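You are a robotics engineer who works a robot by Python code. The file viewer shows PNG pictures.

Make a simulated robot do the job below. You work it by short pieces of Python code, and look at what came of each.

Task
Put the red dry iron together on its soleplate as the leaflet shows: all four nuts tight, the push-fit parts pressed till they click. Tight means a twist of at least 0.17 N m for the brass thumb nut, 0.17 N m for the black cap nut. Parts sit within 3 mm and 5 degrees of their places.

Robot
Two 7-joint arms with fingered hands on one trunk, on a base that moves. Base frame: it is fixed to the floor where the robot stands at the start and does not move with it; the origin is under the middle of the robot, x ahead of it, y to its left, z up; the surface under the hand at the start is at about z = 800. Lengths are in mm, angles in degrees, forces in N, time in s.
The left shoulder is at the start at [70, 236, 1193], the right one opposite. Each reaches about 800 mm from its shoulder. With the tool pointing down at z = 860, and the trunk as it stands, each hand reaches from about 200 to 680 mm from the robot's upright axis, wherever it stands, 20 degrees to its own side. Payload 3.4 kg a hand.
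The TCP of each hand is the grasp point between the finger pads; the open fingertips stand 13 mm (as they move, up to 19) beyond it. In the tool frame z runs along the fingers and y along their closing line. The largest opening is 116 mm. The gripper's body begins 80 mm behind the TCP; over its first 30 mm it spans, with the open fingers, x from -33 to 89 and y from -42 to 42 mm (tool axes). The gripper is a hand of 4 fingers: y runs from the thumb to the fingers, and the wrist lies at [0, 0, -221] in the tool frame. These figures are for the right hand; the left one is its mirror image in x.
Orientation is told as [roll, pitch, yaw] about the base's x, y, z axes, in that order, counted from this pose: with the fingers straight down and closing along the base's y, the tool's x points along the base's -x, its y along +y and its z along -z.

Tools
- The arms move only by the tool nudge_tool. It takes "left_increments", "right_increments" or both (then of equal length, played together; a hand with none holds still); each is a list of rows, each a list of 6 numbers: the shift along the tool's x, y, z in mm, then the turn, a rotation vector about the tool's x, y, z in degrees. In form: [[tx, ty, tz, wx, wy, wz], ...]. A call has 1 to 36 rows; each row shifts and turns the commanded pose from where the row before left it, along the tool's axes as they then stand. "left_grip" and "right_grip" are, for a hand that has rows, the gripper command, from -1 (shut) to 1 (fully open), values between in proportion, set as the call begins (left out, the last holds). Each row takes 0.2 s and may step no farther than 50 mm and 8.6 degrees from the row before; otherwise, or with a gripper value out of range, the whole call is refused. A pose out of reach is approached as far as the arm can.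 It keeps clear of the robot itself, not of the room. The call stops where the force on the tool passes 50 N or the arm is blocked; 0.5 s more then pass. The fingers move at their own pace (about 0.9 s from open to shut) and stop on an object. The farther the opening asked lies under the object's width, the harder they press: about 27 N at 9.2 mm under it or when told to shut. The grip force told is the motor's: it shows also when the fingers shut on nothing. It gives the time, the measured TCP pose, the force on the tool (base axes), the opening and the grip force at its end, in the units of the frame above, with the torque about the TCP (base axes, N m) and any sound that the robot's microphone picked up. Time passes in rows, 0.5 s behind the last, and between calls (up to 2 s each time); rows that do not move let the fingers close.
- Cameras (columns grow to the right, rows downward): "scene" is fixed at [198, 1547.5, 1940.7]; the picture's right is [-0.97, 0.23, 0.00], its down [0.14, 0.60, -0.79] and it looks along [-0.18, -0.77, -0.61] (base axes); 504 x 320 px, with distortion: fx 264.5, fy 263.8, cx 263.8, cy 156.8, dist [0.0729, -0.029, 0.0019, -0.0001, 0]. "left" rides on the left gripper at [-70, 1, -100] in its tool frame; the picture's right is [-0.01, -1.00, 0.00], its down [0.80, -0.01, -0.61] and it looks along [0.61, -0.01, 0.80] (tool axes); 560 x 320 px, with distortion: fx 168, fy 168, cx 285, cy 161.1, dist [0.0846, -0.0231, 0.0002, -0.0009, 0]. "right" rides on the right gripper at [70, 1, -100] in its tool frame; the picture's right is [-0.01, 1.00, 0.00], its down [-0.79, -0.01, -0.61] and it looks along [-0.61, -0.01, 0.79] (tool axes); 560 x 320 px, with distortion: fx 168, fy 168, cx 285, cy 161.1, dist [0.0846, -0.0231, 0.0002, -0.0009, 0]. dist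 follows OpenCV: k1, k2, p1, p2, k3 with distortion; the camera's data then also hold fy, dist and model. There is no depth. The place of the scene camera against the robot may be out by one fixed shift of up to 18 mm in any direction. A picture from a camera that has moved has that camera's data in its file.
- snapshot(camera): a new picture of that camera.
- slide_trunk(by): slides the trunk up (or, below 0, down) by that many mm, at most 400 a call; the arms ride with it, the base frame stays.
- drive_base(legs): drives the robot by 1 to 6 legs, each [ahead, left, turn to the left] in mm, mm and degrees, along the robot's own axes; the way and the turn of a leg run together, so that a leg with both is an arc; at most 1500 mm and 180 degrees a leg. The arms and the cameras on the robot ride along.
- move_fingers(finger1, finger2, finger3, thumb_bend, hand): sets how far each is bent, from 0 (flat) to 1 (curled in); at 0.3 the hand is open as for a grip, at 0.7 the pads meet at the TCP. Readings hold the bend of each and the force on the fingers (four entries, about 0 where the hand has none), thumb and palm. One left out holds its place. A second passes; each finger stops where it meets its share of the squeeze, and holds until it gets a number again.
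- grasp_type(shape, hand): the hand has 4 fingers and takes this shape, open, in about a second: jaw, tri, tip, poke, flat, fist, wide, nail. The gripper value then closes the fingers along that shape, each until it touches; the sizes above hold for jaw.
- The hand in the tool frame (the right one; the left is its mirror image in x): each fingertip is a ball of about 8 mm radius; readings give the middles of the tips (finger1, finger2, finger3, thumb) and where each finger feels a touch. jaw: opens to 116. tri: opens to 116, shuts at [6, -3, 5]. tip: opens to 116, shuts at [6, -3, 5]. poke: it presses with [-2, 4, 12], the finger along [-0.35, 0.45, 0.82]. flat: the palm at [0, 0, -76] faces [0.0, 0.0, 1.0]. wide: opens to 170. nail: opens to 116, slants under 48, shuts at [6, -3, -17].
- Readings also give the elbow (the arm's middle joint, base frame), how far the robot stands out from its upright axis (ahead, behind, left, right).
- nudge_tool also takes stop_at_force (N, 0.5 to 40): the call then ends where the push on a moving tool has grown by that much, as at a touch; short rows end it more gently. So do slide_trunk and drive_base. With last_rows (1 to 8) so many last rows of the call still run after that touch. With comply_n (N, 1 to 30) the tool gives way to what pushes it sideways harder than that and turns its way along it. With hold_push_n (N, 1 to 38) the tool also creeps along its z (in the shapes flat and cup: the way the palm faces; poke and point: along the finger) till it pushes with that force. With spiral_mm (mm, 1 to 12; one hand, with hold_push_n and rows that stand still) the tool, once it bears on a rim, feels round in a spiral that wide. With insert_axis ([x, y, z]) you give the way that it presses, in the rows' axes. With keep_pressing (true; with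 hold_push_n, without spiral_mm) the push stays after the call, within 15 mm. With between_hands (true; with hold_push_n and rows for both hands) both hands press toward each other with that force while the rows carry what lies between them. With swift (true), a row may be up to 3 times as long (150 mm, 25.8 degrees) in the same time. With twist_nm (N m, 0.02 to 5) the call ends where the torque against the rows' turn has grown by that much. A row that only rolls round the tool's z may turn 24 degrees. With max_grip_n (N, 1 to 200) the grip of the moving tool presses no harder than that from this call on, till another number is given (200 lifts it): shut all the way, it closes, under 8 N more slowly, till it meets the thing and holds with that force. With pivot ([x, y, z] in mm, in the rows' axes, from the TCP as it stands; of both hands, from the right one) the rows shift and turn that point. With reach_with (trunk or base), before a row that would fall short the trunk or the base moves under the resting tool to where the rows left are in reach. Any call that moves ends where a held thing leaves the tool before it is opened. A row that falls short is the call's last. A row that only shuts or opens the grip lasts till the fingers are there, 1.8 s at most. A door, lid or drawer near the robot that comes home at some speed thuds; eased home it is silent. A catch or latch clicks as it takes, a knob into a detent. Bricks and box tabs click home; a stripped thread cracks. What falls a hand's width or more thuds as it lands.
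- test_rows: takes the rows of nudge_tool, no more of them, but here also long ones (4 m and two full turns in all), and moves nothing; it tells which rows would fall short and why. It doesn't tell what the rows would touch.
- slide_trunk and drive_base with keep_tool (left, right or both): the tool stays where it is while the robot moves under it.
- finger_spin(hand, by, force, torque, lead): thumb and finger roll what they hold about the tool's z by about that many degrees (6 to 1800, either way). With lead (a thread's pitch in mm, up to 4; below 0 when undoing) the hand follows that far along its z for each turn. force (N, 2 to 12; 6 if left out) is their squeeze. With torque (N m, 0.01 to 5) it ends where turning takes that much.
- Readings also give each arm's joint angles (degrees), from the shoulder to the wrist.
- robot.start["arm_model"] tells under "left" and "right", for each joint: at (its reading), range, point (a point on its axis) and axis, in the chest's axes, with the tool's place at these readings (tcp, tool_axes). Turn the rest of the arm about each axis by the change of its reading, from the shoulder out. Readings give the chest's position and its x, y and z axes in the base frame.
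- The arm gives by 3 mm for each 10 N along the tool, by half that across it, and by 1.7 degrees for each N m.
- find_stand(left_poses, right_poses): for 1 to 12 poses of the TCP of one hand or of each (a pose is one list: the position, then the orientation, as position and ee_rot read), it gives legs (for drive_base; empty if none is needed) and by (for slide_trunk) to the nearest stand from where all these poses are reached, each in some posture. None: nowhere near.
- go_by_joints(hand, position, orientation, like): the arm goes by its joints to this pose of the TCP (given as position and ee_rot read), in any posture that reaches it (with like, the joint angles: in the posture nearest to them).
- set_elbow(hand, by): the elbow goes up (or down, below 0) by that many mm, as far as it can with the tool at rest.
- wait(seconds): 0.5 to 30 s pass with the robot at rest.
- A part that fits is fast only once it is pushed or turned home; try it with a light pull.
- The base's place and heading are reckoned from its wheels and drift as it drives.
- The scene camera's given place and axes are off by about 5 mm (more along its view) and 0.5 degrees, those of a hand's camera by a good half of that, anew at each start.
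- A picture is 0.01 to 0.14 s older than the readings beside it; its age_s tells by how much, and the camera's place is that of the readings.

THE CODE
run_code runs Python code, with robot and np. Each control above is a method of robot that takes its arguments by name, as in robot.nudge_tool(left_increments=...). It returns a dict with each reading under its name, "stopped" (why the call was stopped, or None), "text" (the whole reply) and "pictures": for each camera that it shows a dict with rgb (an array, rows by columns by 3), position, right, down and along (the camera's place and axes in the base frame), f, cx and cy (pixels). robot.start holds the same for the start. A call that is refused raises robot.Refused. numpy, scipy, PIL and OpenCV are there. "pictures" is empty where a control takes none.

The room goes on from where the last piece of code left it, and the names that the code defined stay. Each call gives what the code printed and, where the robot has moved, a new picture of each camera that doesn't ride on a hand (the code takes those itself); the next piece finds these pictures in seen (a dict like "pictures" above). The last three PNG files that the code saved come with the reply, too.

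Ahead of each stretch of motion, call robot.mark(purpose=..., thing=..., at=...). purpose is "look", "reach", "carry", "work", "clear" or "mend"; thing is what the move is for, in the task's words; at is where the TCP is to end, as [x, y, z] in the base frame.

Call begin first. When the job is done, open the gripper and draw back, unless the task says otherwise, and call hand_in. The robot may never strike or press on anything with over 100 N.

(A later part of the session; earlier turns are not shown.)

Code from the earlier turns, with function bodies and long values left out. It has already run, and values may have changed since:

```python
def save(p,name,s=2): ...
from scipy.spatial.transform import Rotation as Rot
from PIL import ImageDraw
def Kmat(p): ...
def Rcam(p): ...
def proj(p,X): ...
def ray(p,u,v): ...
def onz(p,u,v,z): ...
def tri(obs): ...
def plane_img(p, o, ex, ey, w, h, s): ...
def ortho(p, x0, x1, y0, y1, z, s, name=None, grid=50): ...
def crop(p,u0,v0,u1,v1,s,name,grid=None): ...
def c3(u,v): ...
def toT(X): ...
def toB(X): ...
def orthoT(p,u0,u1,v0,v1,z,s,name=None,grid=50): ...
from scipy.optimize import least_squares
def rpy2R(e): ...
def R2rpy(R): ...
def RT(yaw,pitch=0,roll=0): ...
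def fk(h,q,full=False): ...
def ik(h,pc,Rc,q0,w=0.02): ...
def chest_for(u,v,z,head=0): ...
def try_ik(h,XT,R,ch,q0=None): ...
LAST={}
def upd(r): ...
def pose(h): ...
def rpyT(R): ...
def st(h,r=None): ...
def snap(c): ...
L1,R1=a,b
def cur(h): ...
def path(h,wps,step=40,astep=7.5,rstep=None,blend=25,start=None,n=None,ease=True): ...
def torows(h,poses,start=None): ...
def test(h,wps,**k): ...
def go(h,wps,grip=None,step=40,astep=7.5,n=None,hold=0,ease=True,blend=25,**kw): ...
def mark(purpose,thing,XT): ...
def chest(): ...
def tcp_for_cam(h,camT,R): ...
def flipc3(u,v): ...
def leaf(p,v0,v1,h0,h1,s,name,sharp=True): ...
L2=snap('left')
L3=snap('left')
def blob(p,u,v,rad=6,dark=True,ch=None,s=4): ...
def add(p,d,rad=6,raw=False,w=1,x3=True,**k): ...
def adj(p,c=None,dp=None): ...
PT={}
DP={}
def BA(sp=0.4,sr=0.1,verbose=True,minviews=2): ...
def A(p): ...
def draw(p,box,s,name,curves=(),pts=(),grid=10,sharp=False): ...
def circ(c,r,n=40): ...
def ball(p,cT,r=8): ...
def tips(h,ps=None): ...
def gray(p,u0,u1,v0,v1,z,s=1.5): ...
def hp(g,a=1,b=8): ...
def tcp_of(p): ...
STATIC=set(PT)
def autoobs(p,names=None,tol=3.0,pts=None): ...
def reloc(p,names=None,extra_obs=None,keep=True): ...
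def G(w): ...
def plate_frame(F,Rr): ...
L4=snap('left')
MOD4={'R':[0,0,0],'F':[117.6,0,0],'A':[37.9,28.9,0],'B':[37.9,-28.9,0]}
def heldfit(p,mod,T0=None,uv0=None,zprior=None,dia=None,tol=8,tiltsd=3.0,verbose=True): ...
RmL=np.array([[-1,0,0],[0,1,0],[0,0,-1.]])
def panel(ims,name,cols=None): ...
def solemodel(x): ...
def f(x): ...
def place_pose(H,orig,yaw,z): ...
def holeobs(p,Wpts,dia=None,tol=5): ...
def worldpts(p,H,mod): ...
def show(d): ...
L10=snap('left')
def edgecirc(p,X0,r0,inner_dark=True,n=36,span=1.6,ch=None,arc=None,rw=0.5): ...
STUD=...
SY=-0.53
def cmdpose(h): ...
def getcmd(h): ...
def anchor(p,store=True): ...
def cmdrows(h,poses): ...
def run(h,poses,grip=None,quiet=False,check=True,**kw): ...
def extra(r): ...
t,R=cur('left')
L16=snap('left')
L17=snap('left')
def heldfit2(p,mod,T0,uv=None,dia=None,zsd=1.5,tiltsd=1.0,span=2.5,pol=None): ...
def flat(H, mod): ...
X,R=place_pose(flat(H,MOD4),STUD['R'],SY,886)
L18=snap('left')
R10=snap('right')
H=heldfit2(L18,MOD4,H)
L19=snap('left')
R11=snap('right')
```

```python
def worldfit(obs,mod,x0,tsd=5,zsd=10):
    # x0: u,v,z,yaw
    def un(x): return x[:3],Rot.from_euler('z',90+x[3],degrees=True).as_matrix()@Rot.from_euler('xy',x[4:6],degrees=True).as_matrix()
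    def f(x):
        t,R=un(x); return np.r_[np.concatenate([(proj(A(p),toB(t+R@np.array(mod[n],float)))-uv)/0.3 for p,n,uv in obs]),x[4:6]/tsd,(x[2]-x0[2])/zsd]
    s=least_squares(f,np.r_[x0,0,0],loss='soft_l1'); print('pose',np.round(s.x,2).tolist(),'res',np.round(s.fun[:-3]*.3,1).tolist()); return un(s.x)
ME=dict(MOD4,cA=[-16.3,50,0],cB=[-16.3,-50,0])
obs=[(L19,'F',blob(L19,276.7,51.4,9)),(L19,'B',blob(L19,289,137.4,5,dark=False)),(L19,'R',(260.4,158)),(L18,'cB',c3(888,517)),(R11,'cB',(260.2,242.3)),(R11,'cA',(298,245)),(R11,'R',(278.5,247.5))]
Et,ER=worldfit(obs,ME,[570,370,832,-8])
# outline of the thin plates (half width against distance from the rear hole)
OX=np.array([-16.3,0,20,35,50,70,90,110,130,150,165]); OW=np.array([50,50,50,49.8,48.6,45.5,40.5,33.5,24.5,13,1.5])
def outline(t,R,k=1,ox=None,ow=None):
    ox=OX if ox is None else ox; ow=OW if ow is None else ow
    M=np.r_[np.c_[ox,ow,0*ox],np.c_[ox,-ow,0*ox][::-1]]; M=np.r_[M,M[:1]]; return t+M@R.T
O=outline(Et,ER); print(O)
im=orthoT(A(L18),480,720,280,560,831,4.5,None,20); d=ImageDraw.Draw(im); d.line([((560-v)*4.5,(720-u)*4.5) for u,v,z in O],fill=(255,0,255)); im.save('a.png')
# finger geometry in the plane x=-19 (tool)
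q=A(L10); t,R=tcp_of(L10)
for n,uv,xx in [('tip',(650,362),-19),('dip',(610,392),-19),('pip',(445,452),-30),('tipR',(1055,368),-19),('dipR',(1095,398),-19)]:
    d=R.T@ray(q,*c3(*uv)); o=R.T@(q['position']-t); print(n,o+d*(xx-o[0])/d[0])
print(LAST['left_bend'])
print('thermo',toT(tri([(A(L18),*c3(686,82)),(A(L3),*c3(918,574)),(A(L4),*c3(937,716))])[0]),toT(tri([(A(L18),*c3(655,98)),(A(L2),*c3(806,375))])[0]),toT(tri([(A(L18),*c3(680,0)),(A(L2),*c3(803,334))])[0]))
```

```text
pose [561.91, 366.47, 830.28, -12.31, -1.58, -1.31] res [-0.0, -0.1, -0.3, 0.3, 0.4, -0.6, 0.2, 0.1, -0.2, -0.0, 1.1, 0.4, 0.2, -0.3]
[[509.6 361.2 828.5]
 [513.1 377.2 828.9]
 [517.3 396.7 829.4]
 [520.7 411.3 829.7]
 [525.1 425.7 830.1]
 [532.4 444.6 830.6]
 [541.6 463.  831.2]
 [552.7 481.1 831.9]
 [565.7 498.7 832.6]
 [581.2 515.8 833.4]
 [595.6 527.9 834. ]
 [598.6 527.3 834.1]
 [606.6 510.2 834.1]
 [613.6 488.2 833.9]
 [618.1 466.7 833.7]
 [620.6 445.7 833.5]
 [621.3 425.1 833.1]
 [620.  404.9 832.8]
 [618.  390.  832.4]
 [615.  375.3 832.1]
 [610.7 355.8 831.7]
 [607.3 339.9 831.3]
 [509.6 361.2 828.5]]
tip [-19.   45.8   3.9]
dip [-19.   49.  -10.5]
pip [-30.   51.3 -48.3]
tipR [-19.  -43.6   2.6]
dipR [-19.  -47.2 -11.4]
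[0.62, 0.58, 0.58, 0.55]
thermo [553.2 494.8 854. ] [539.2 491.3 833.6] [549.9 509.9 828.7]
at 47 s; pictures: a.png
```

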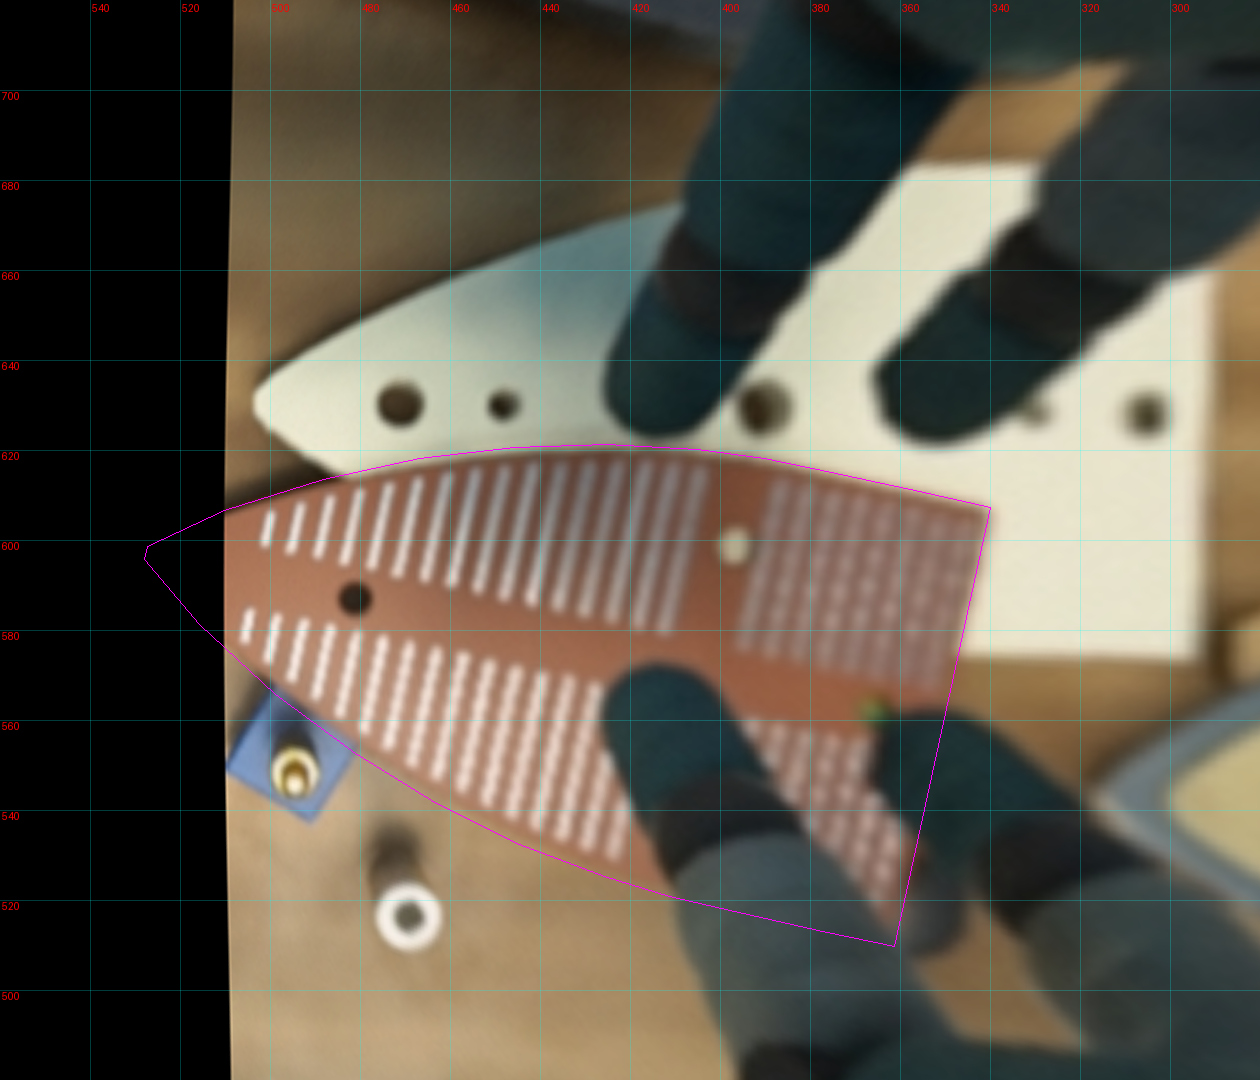

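```python
Pp=Et+ER@np.array([30,-22,0]); print(Pp)
R=RT(90-12.3)
mark('mend','heating element',[Pp[0],Pp[1],844])
go('left',[([Pp[0],Pp[1],852],R)],grip=G(6),step=30)
go('left',[([Pp[0],Pp[1],838],R)],step=2,stop_at_force=2.5,ease=False)
print(LAST['left_fingertips'])
L20=snap('left'); reloc(L20); anchor(L20,False); save(L20,'a.png',3)
```

```text
[589.8 391.1 831.6]
left t 48.5 T [589.9 391.  852.2] rpyT [-0.1  0.  77.7] F [ 0.6 -0.5  0.2] Tq [-0.02, 0.0, -0.01] w 4.9 ff 0.1 [0.1, 0.1, 0.0, 0.0, 0.0, 0.1] q [68.0, 58.0, -90.0, 128.0, -112.0, 82.0, 59.0] stopped None
left t 50.0 T [589.2 389.9 846.7] rpyT [-0.2 -0.1 77.7] F [1.  0.8 0.7] Tq [-0.01, -0.04, 0.02] w 6.1 ff 0.0 [0.1, 0.0, 0.4, 0.0, 0.7, 0.0] q [67.0, 58.0, -90.0, 127.0, -112.0, 82.0, 59.0] stopped stopped in row 5 (left hand): the force on the tool changed by as much as was asked; the commanded pose now lies on the row's line, as far along as the tool got
[[-19.2, 11.1, 4.7], [18.5, 11.0, 4.7], [19.4, -10.2, 4.4], [-19.2, -10.3, 4.4]]
reloc 33 [-0.6  1.1 -0.4] [-0.06, 0.01, -0.16] {'tF': 0.2, 'spL': 0.1, 'cF': 0.3, 'pA': 0.6}
anchor left [590.2 391.1 846.9] [-0.15, -0.14, 77.62] | vs plan None | vs reading [1.  1.2 0.2] | cmd-act [-0.3 -0.8 -1. ] [-0.25, 0.01, 0.03]
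at 50 s; pictures: scene, a.png
```

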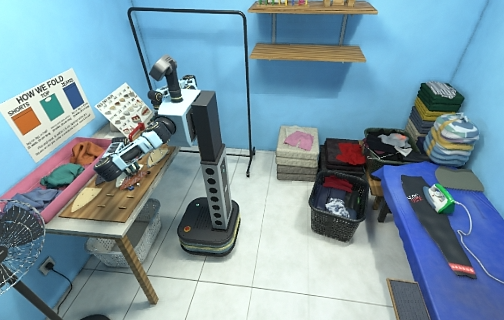

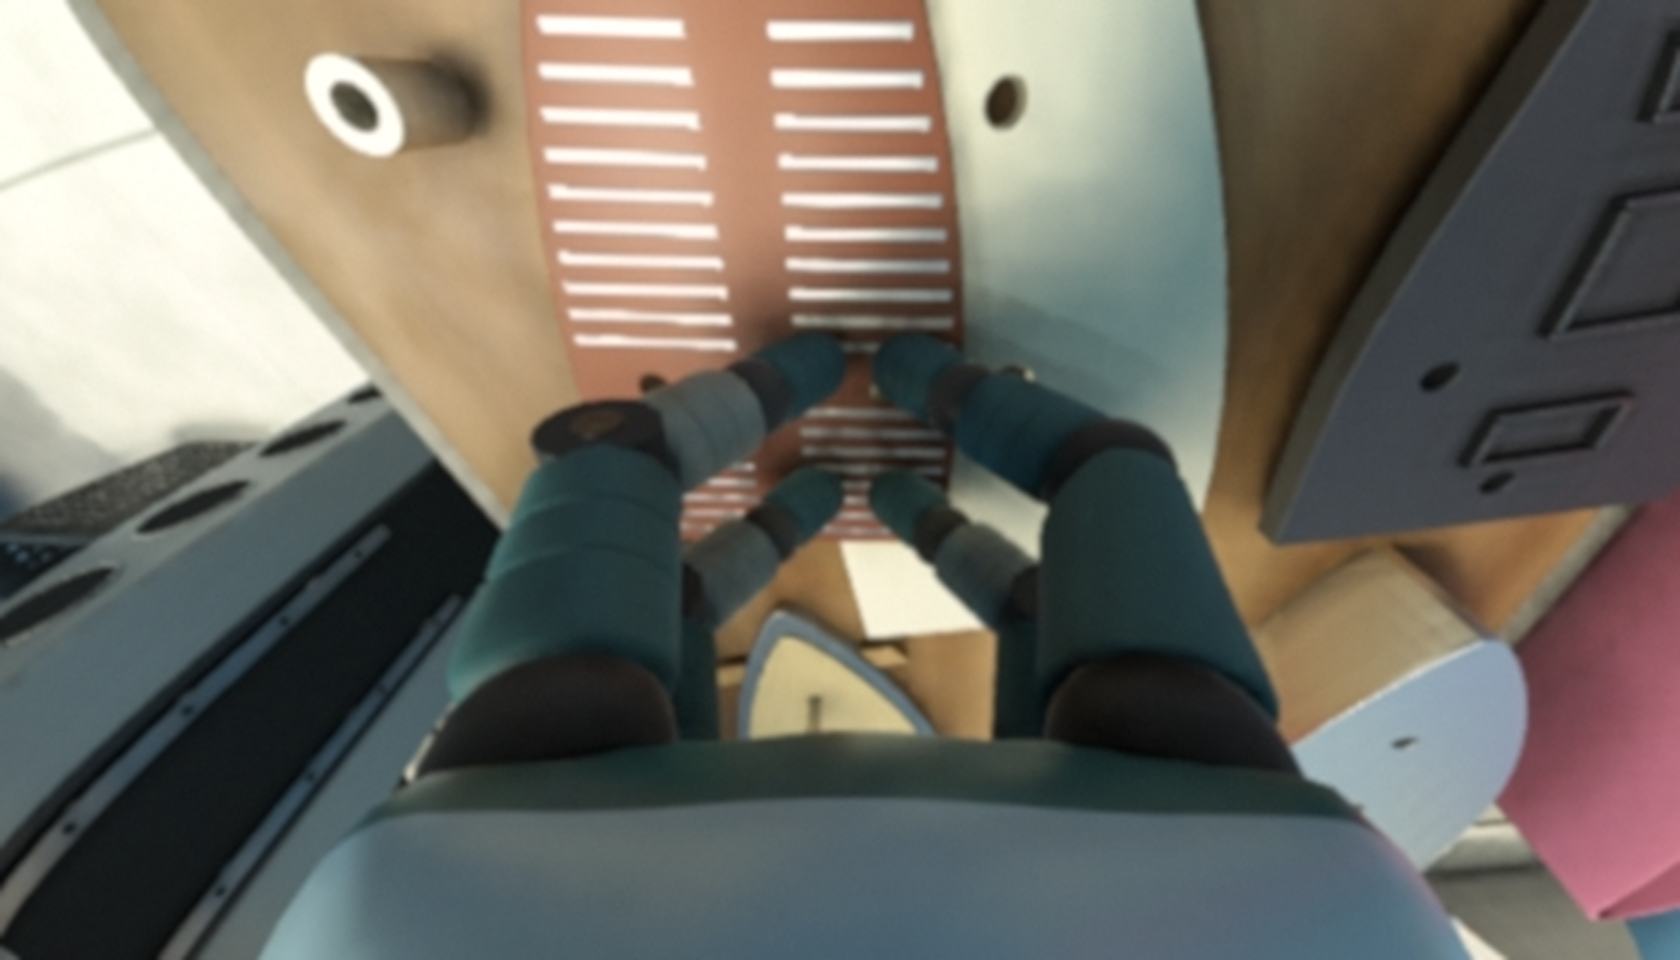

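```python
t,R=cur('left'); X=toT(t)
tg=np.array([630.3+22,400+30,X[2]])
ps=[(t,R)]*2+path('left',[(tg,RT(89.4))],step=6)
run('left',ps,hold_push_n=4)
L21=snap('left'); reloc(L21); anchor(L21,False); save(L21,'a.png',3)
R12=snap('right'); reloc(R12); crop(R12,225,215,315,280,14,'b.png',10)
```

```text
left t 53.5 T [652.5 428.2 843.7] rpyT [ 0.2  0.4 89.4] F [-0.2 -0.6  0.9] Tq [0.03, -0.02, -0.01] w 7.9 ff 0.0 [0.0, 0.2, 0.0, 0.0, 0.0, 0.0] q [68.0, 58.0, -87.0, 114.0, -107.0, 80.0, 56.0] stopped None
reloc 34 [-1.5  0.5 -0. ] [0.04, 0.04, 0.04] {'pB': 0.1, 'tHF': 0.4, 'tHR': 0.4, 'pF': 0.1, 'tR': 0.2}
anchor left [652.  429.  844.4] [0.27, 0.18, 89.63] | vs plan None | vs reading [-0.4  0.8  0.7] | cmd-act [ 0.1 -0.1 -0.6] [-0.09, -0.3, -0.18]
reloc 35 [-0.2  0.2 -1.2] [-0.04, 0.08, 0.04] {'spR': 0.1, 'tHR': 0.2, 'nut2': 0.1, 'nut1': 0.2}
at 54 s; pictures: scene, a.png, b.png
```

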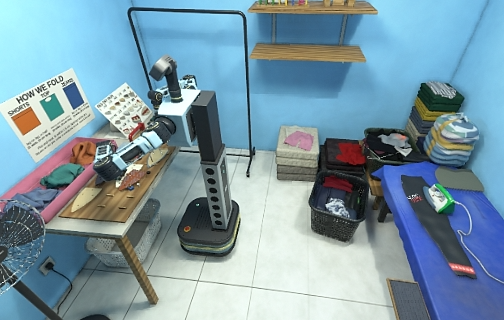

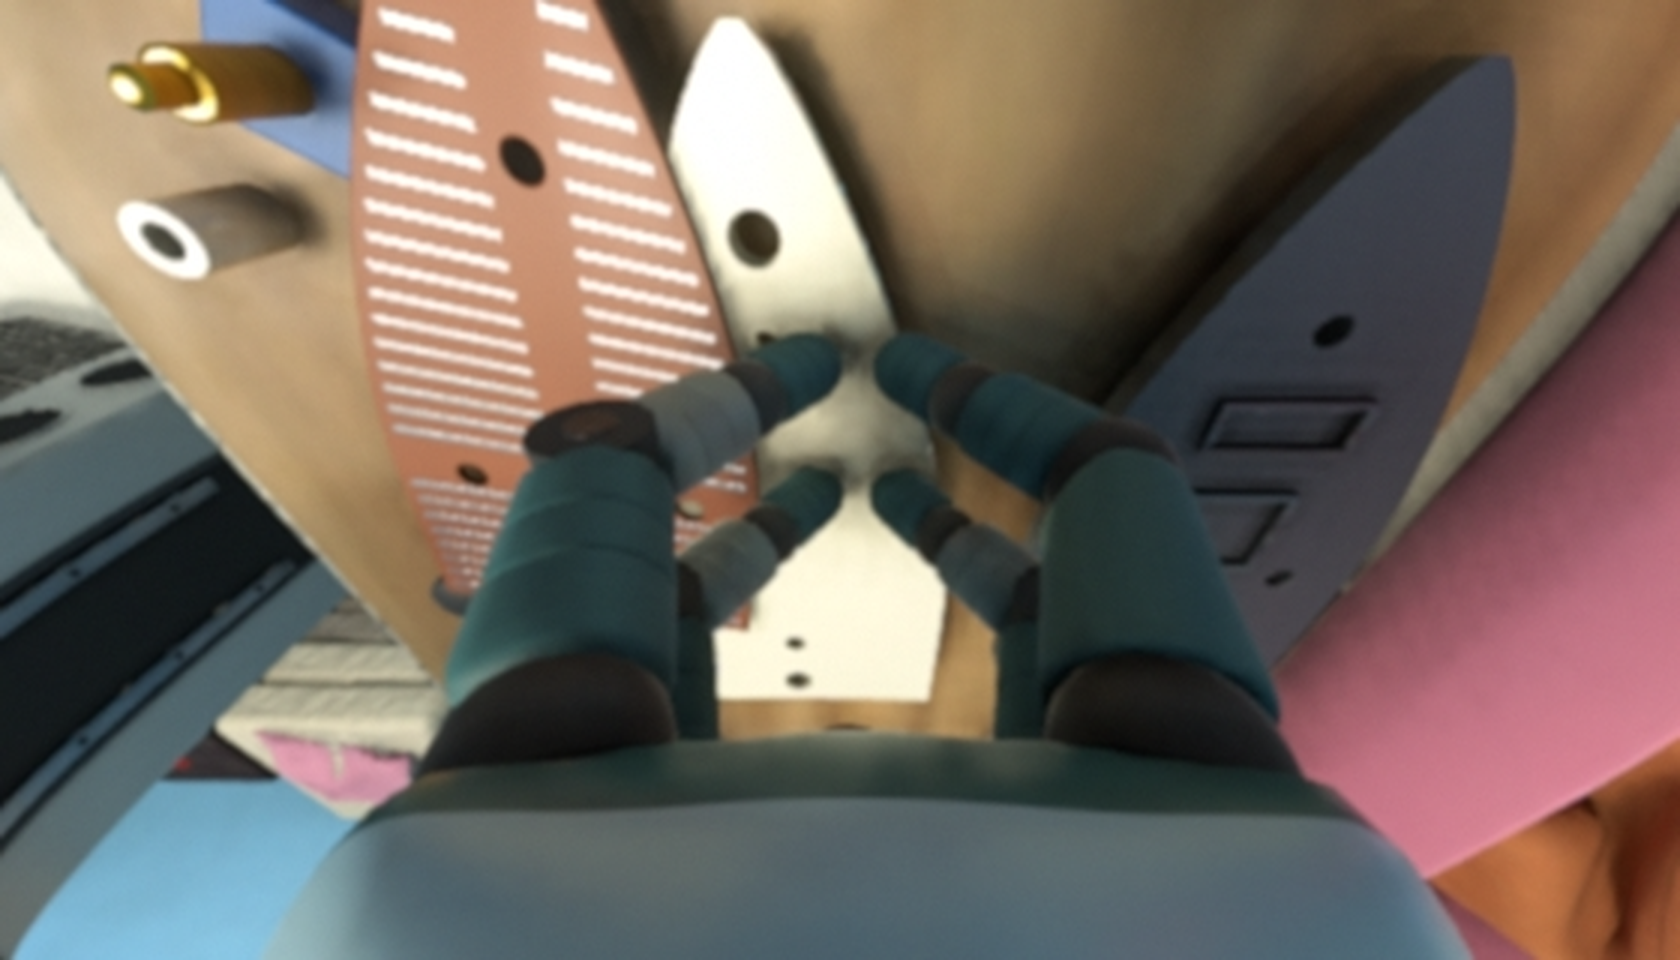

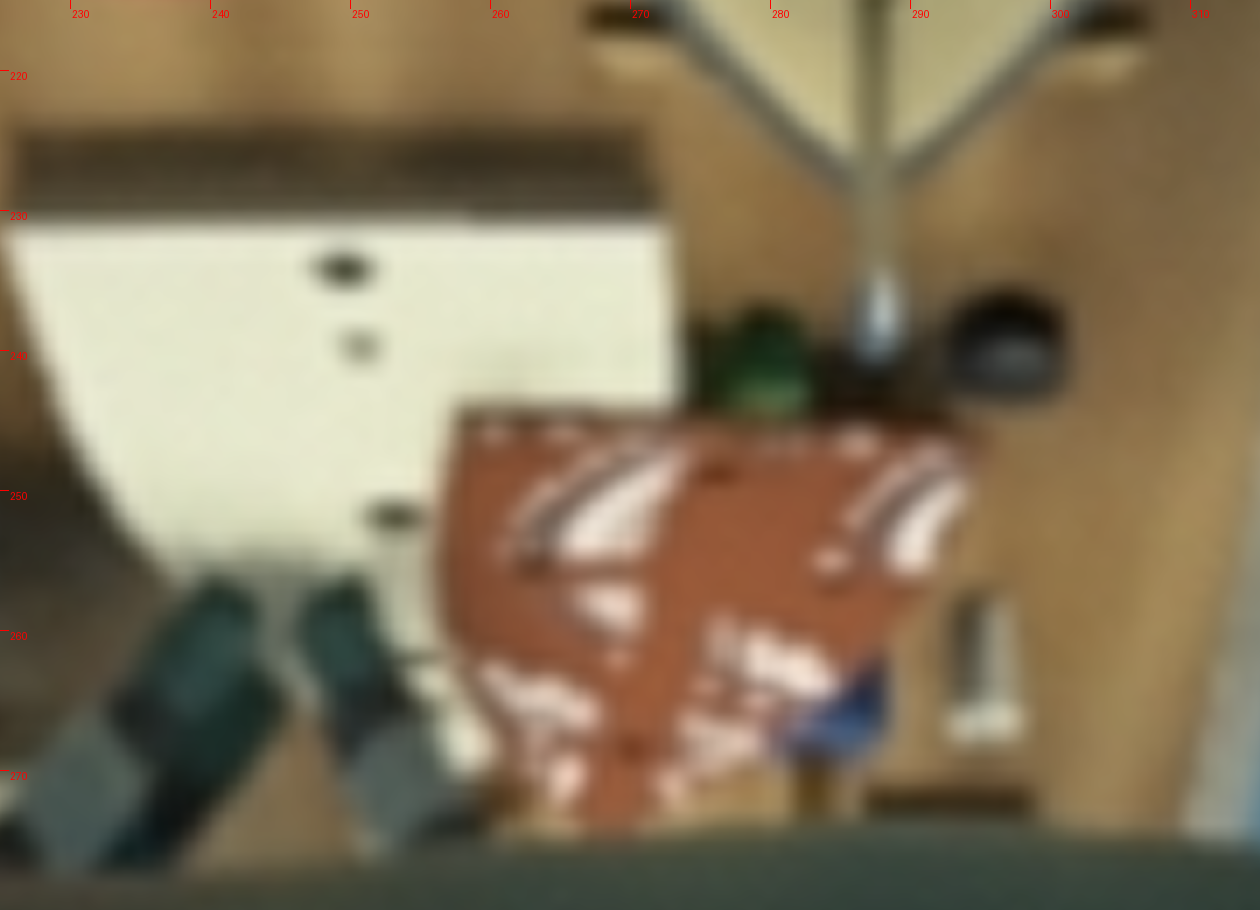

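```python
obs=[(L21,'F',blob(L21,*c3(522,162),13)),(L21,'A',blob(L21,*c3(472,474),7)),(L21,'B',blob(L21,*c3(690,509),6,dark=False)),(L21,'cB',c3(746,628)),(R12,'cB',(257.5,244.2)),(R12,'cA',(295.3,245.6)),(R12,'R',(276,248.8))]
Et,ER=worldfit(obs,ME,[565,370,832,-11])
O=outline(Et,ER); print(O[:7])
im=orthoT(A(L21),480,780,280,520,831,4,None,20); d=ImageDraw.Draw(im); d.line([((520-v)*4,(780-u)*4) for u,v,z in O],fill=(255,0,255))
im2=orthoT(A(L1),480,780,280,520,830.3,4,None,20)
panel([im,im2],'a.png')
```

```text
pose [568.25, 368.12, 832.53, -10.72, -0.98, -0.24] res [0.0, -0.1, 0.0, -0.2, -0.3, 0.3, 1.9, 0.1, -0.3, -0.5, 1.3, 1.1, 0.2, -0.4]
[[516.1 361.4 831.6]
 [519.1 377.4 831.7]
 [522.9 397.1 831.8]
 [525.8 411.8 831.8]
 [529.8 426.3 831.9]
 [536.6 445.4 832.1]
 [545.2 464.1 832.2]]
at 54 s; pictures: a.png
```

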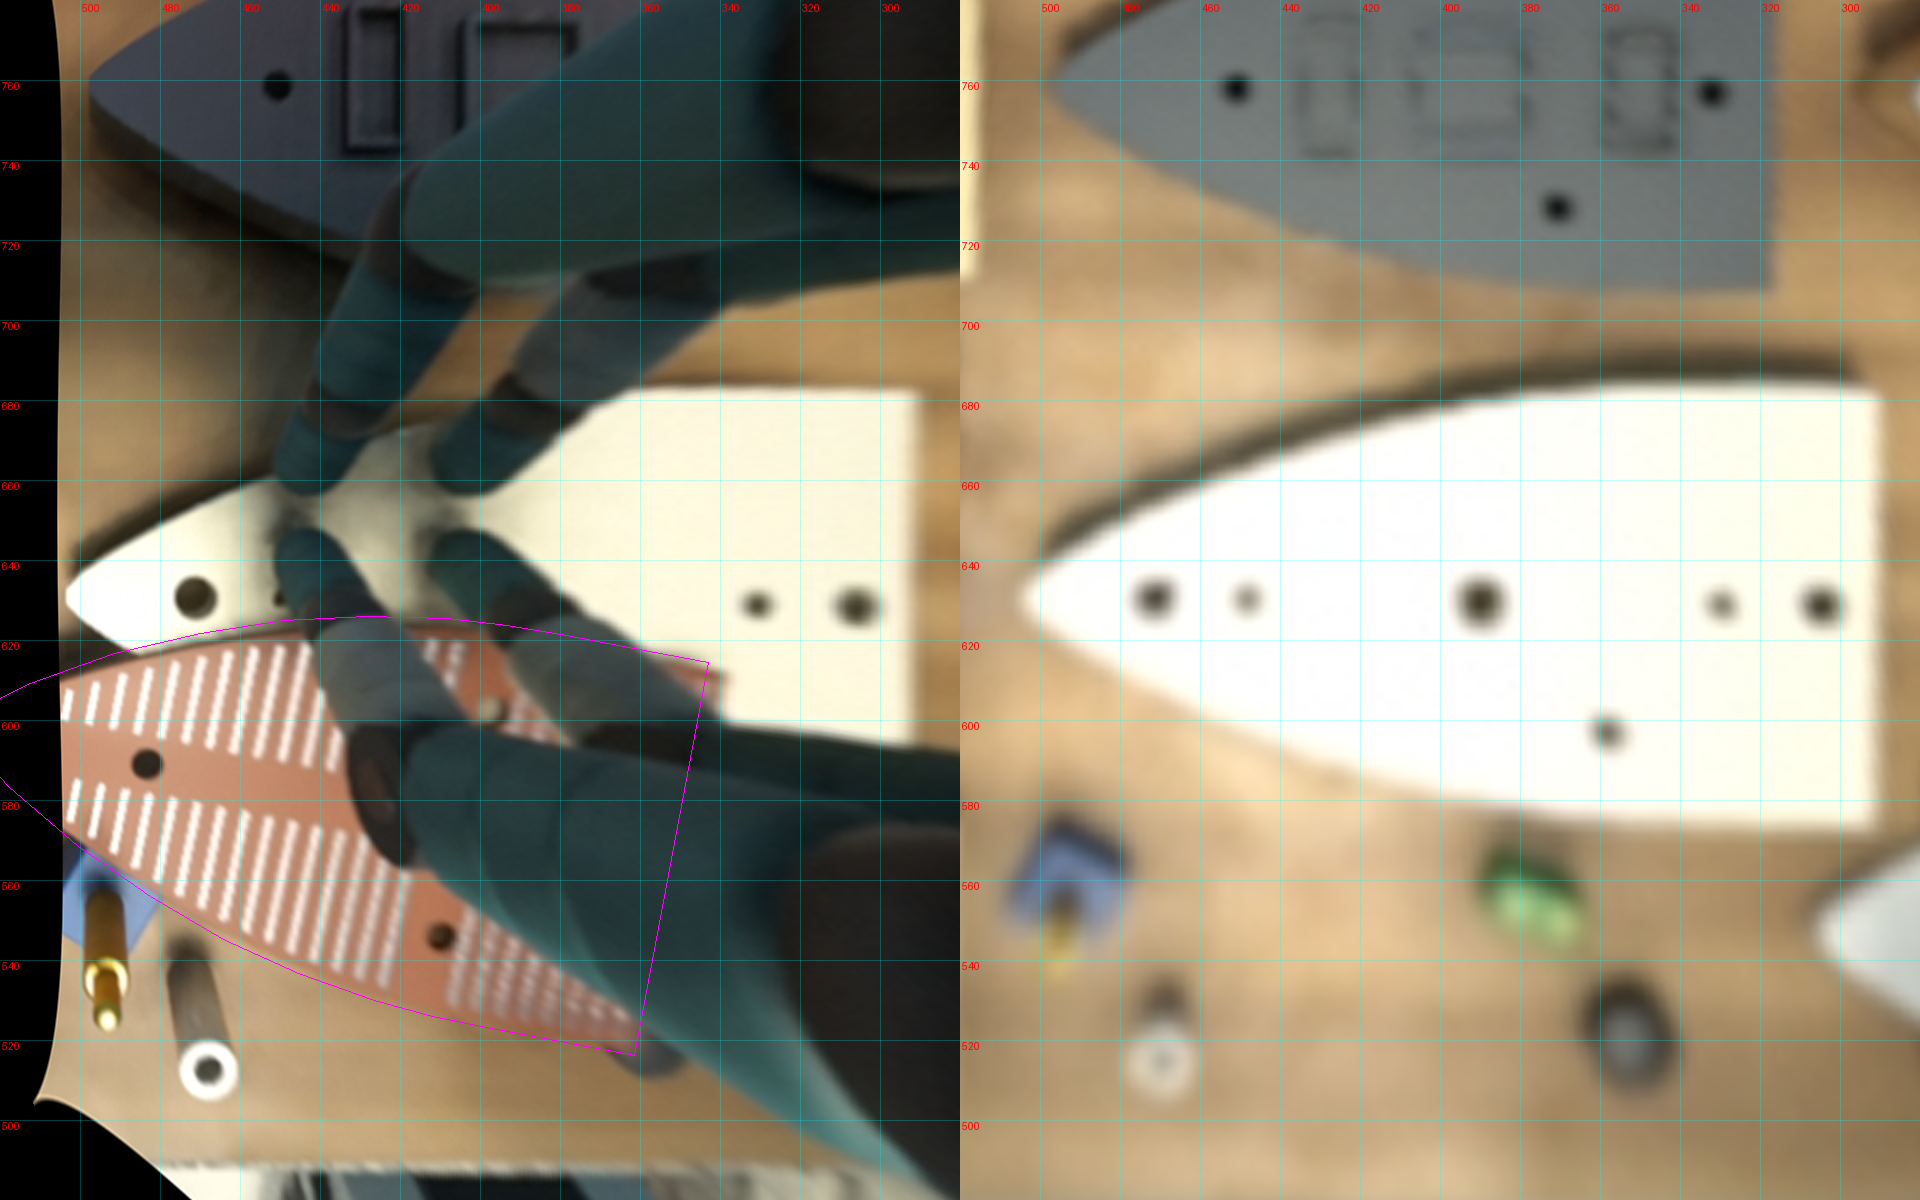

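```python
def tcp_for(ptT,R,tool): return np.array(ptT,float)-toT(R@np.array(tool,float))
Rp=RT(84,0,-10); X0=tcp_for([514,421,828.5],Rp,[0,66,5]); print(X0,[toT(toB(X0)+Rp@np.array(t_)) for t_ in([-19,66,5],[19,66,5],[19,-66,5])])
mark('mend','heating element',X0)
t,R=cur('left'); X=toT(t)
go('left',[(X+[-6,0,16],R)],step=12,quiet=True)
go('left',[(X0+[8,0,26],Rp,35),(X0+[0,0,15],Rp,15),(X0,Rp,8)],grip=1)
L22=snap('left'); reloc(L22); anchor(L22,False); save(L22,'a.png',3); print(tips('left',cur('left')))
```

```text
[577.8 414.3 844.9] [array([516. , 439.9, 828.5]), array([512. , 402.1, 828.5]), array([641.3, 388.5, 851.4])]
left t 56.2 T [578.8 416.4 843.4] rpyT [-10.    0.3  83.7] F [ 0.2 -1.1 -0.4] Tq [0.04, 0.01, 0.0] w 115.7 ff 0.1 [0.0, 0.0, 0.0, 0.1, 0.1, 0.1] q [62.0, 69.0, -90.0, 138.0, -126.0, 75.0, 67.0] stopped None
reloc 36 [-1.8  0.8 -0.2] [-0.02, 0.0, -0.03] {'pB': 0.2, 'tHF': 0.4, 'tHR': 0.3, 'tF': 0.3, 'pF': 0.3, 'tR': 0.2, 'pA': 1.0}
anchor left [578.4 417.  843.4] [-10.05, 0.12, 83.8] | vs plan [ 0.6  2.7 -1.5] | vs reading [-0.4  0.6 -0. ] | cmd-act [-0.8 -3.   1.1] [0.04, -0.26, 0.01]
[[516.1 442.5 826.5]
 [513.4 405.4 827. ]
 [641.8 391.3 850.4]
 [646.  428.5 849.7]]
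at 56 s; pictures: scene, a.png
```

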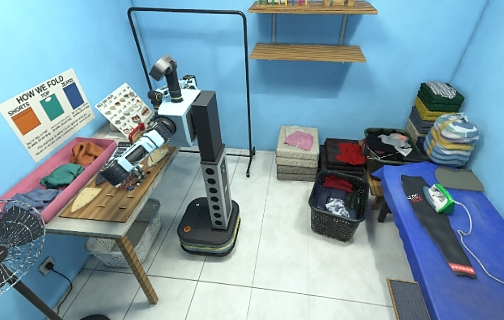

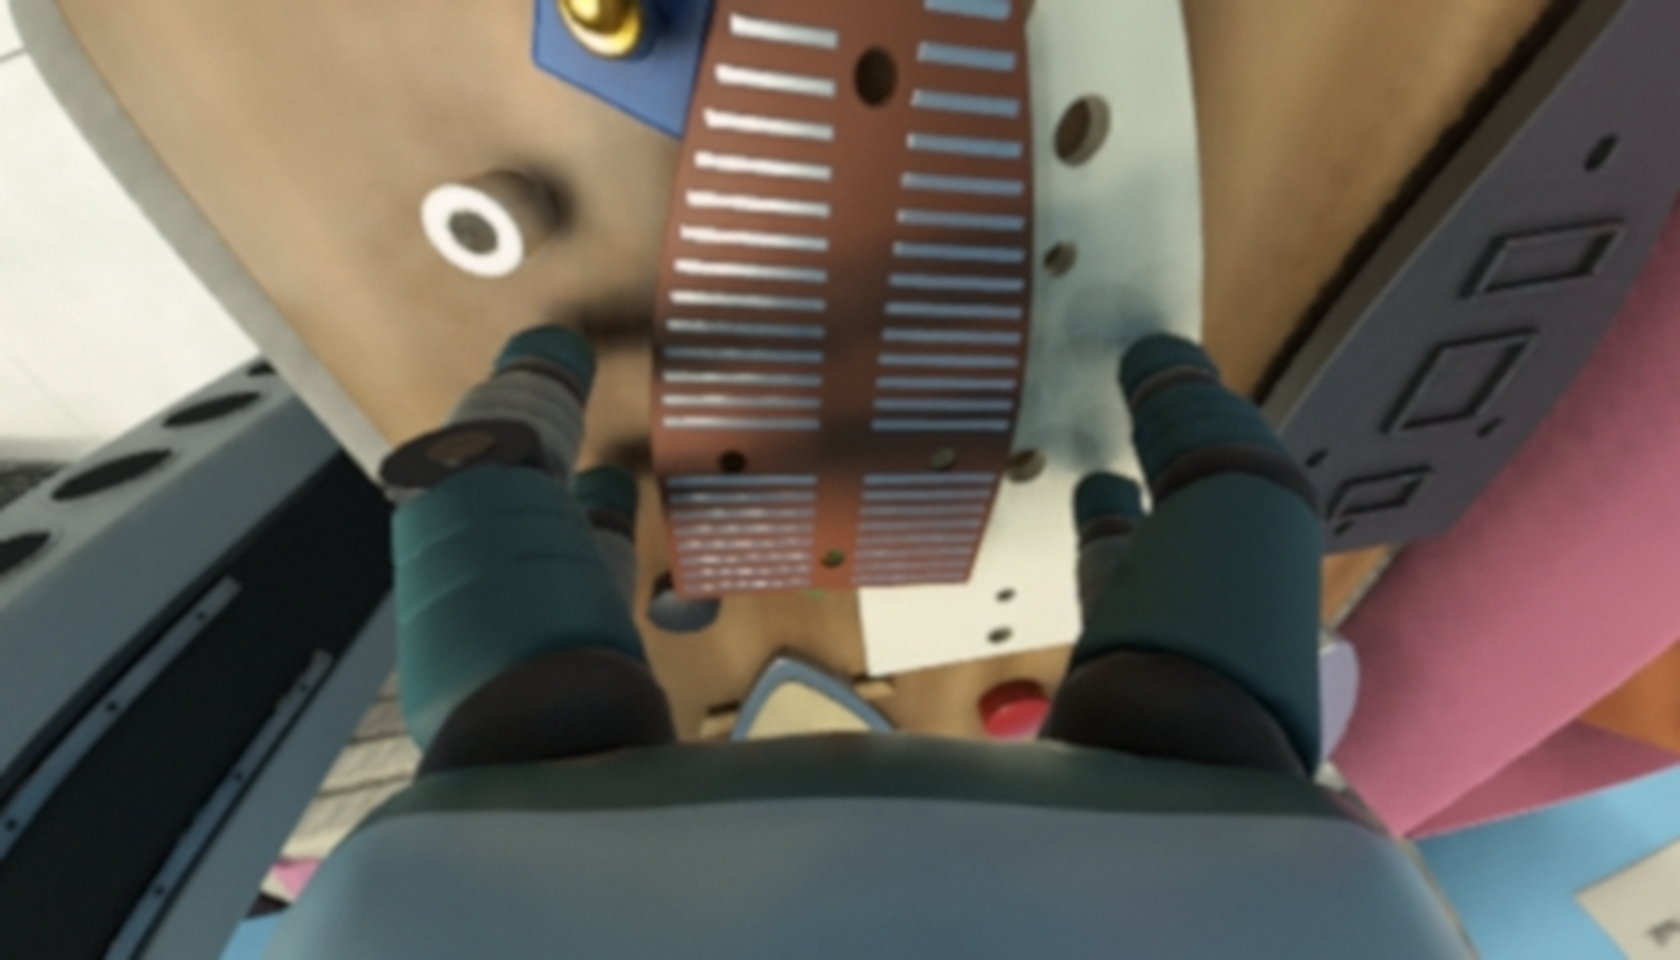

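```python
t,R=cur('left'); X=toT(t)
go('left',[(X+[38,7,1],R)],step=5,stop_at_force=5,ease=False)
L23=snap('left'); reloc(L23); anchor(L23,False); save(L23,'a.png',3); print(tips('left',cur('left')))
```

```text
OFF by [-1.5 -4.4  2.1]
left t 58.7 T [614.9 419.6 846.5] rpyT [-10.3   0.1  83.6] F [0.1 0.3 1.4] Tq [0.01, 0.04, -0.03] w 115.8 ff 0.1 [0.1, 0.7, 0.1, 0.0, 0.0, 0.1] q [63.0, 66.0, -88.0, 131.0, -123.0, 75.0, 62.0] stopped None
reloc 37 [-1.  -0.6 -1.2] [-0.01, 0.14, -0.02] {'pB': 0.3, 'tHF': 0.7, 'tHR': 0.4, 'tF': 1.8, 'spL': 1.0, 'tR': 0.2}
anchor left [614.8 420.5 846. ] [-10.28, 0.07, 83.71] | vs plan [-1.6 -3.5  1.6] | vs reading [-0.1  1.  -0.5] | cmd-act [ 1.3  0.4 -0.6] [0.01, -0.03, 0.11]
[[552.7 446.2 828.9]
 [549.  409.2 830.8]
 [678.2 394.7 853.3]
 [682.5 431.9 852.6]]
at 59 s; pictures: scene, a.png
```

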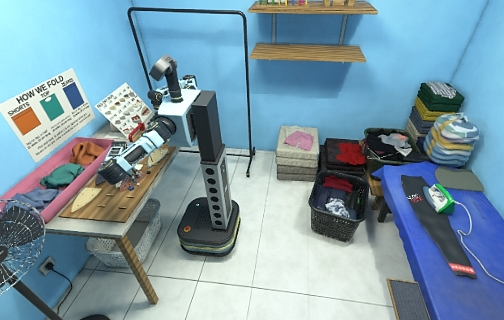

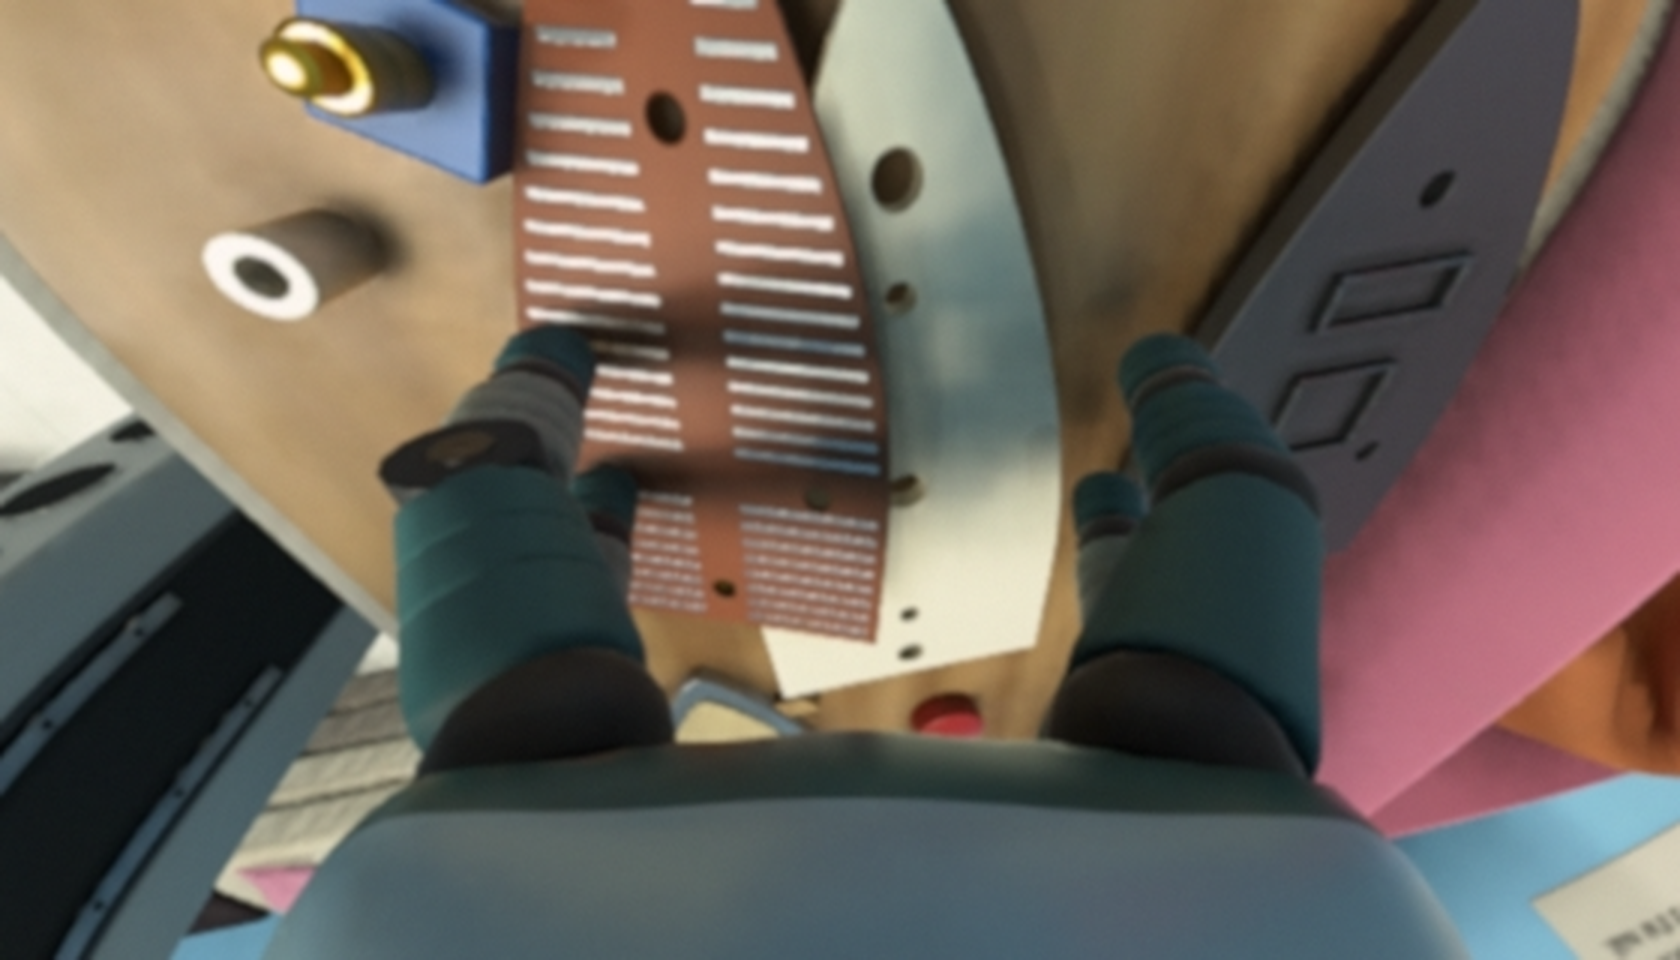

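```python
R13=snap('right'); reloc(R13); crop(R13,225,215,315,280,14,'b.png',10)
obs=[(L23,'F',blob(L23,*c3(665,117),13)),(L23,'B',blob(L23,*c3(817,497),6)),(L23,'R',blob(L23,*c3(724,588),5)),(L23,'cB',c3(876,642))]
Et,ER=worldfit(obs,ME,[575,370,828,-8],tsd=20)
O=outline(Et,ER); print(O)
draw(A(L23),(150,0,400,240),5,'a.png',[O])
draw(A(R13),(225,215,315,280),14,'b.png',[O])
DP[L23['id']]=np.zeros(6)
for n in ['tHF','tF','tR','tHR','tC']:
    uv=blob(L23,*proj(A(L23),toB(PT[n])),12 if n=='tHF' else 6); print(n,toT(onz(A(L23),*uv,PT[n][2]))-PT[n])
```

```text
reloc 38 [-0.3  0.1 -1.1] [0.0, 0.07, 0.01] {'spR': 0.2, 'nut2': 0.2, 'nut1': 0.2}
pose [568.86, 369.6, 835.17, -10.49, -16.27, 0.89] res [-0.1, 0.1, 1.1, -0.1, -0.7, -0.1, 0.0, 0.1]
[[518.7 362.1 821.4]
 [521.6 378.1 821.2]
 [525.3 397.8 820.9]
 [528.2 412.5 820.7]
 [532.1 427.  820.8]
 [538.6 446.2 821.3]
 [547.  465.  822.4]
 [557.2 483.5 824.1]
 [569.4 501.6 826.3]
 [583.9 519.3 829.2]
 [597.5 532.1 832.2]
 [600.3 531.6 833. ]
 [608.5 514.9 836.5]
 [615.7 493.2 840. ]
 [620.5 472.  842.8]
 [623.5 451.2 845.1]
 [624.6 430.7 846.8]
 [623.9 410.5 848. ]
 [622.3 395.5 848.6]
 [619.7 380.7 848.9]
 [616.1 361.1 849.2]
 [613.1 345.  849.4]
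 [518.7 362.1 821.4]]
tHF [1.9 0.6 0. ]
tF [1.6 1.4 0. ]
tR [ 1.4 -0.6  0. ]
tHR [ 1.1 -0.5  0. ]
tC [-2.1  3.2  0. ]
at 59 s; pictures: a.png, b.png
```

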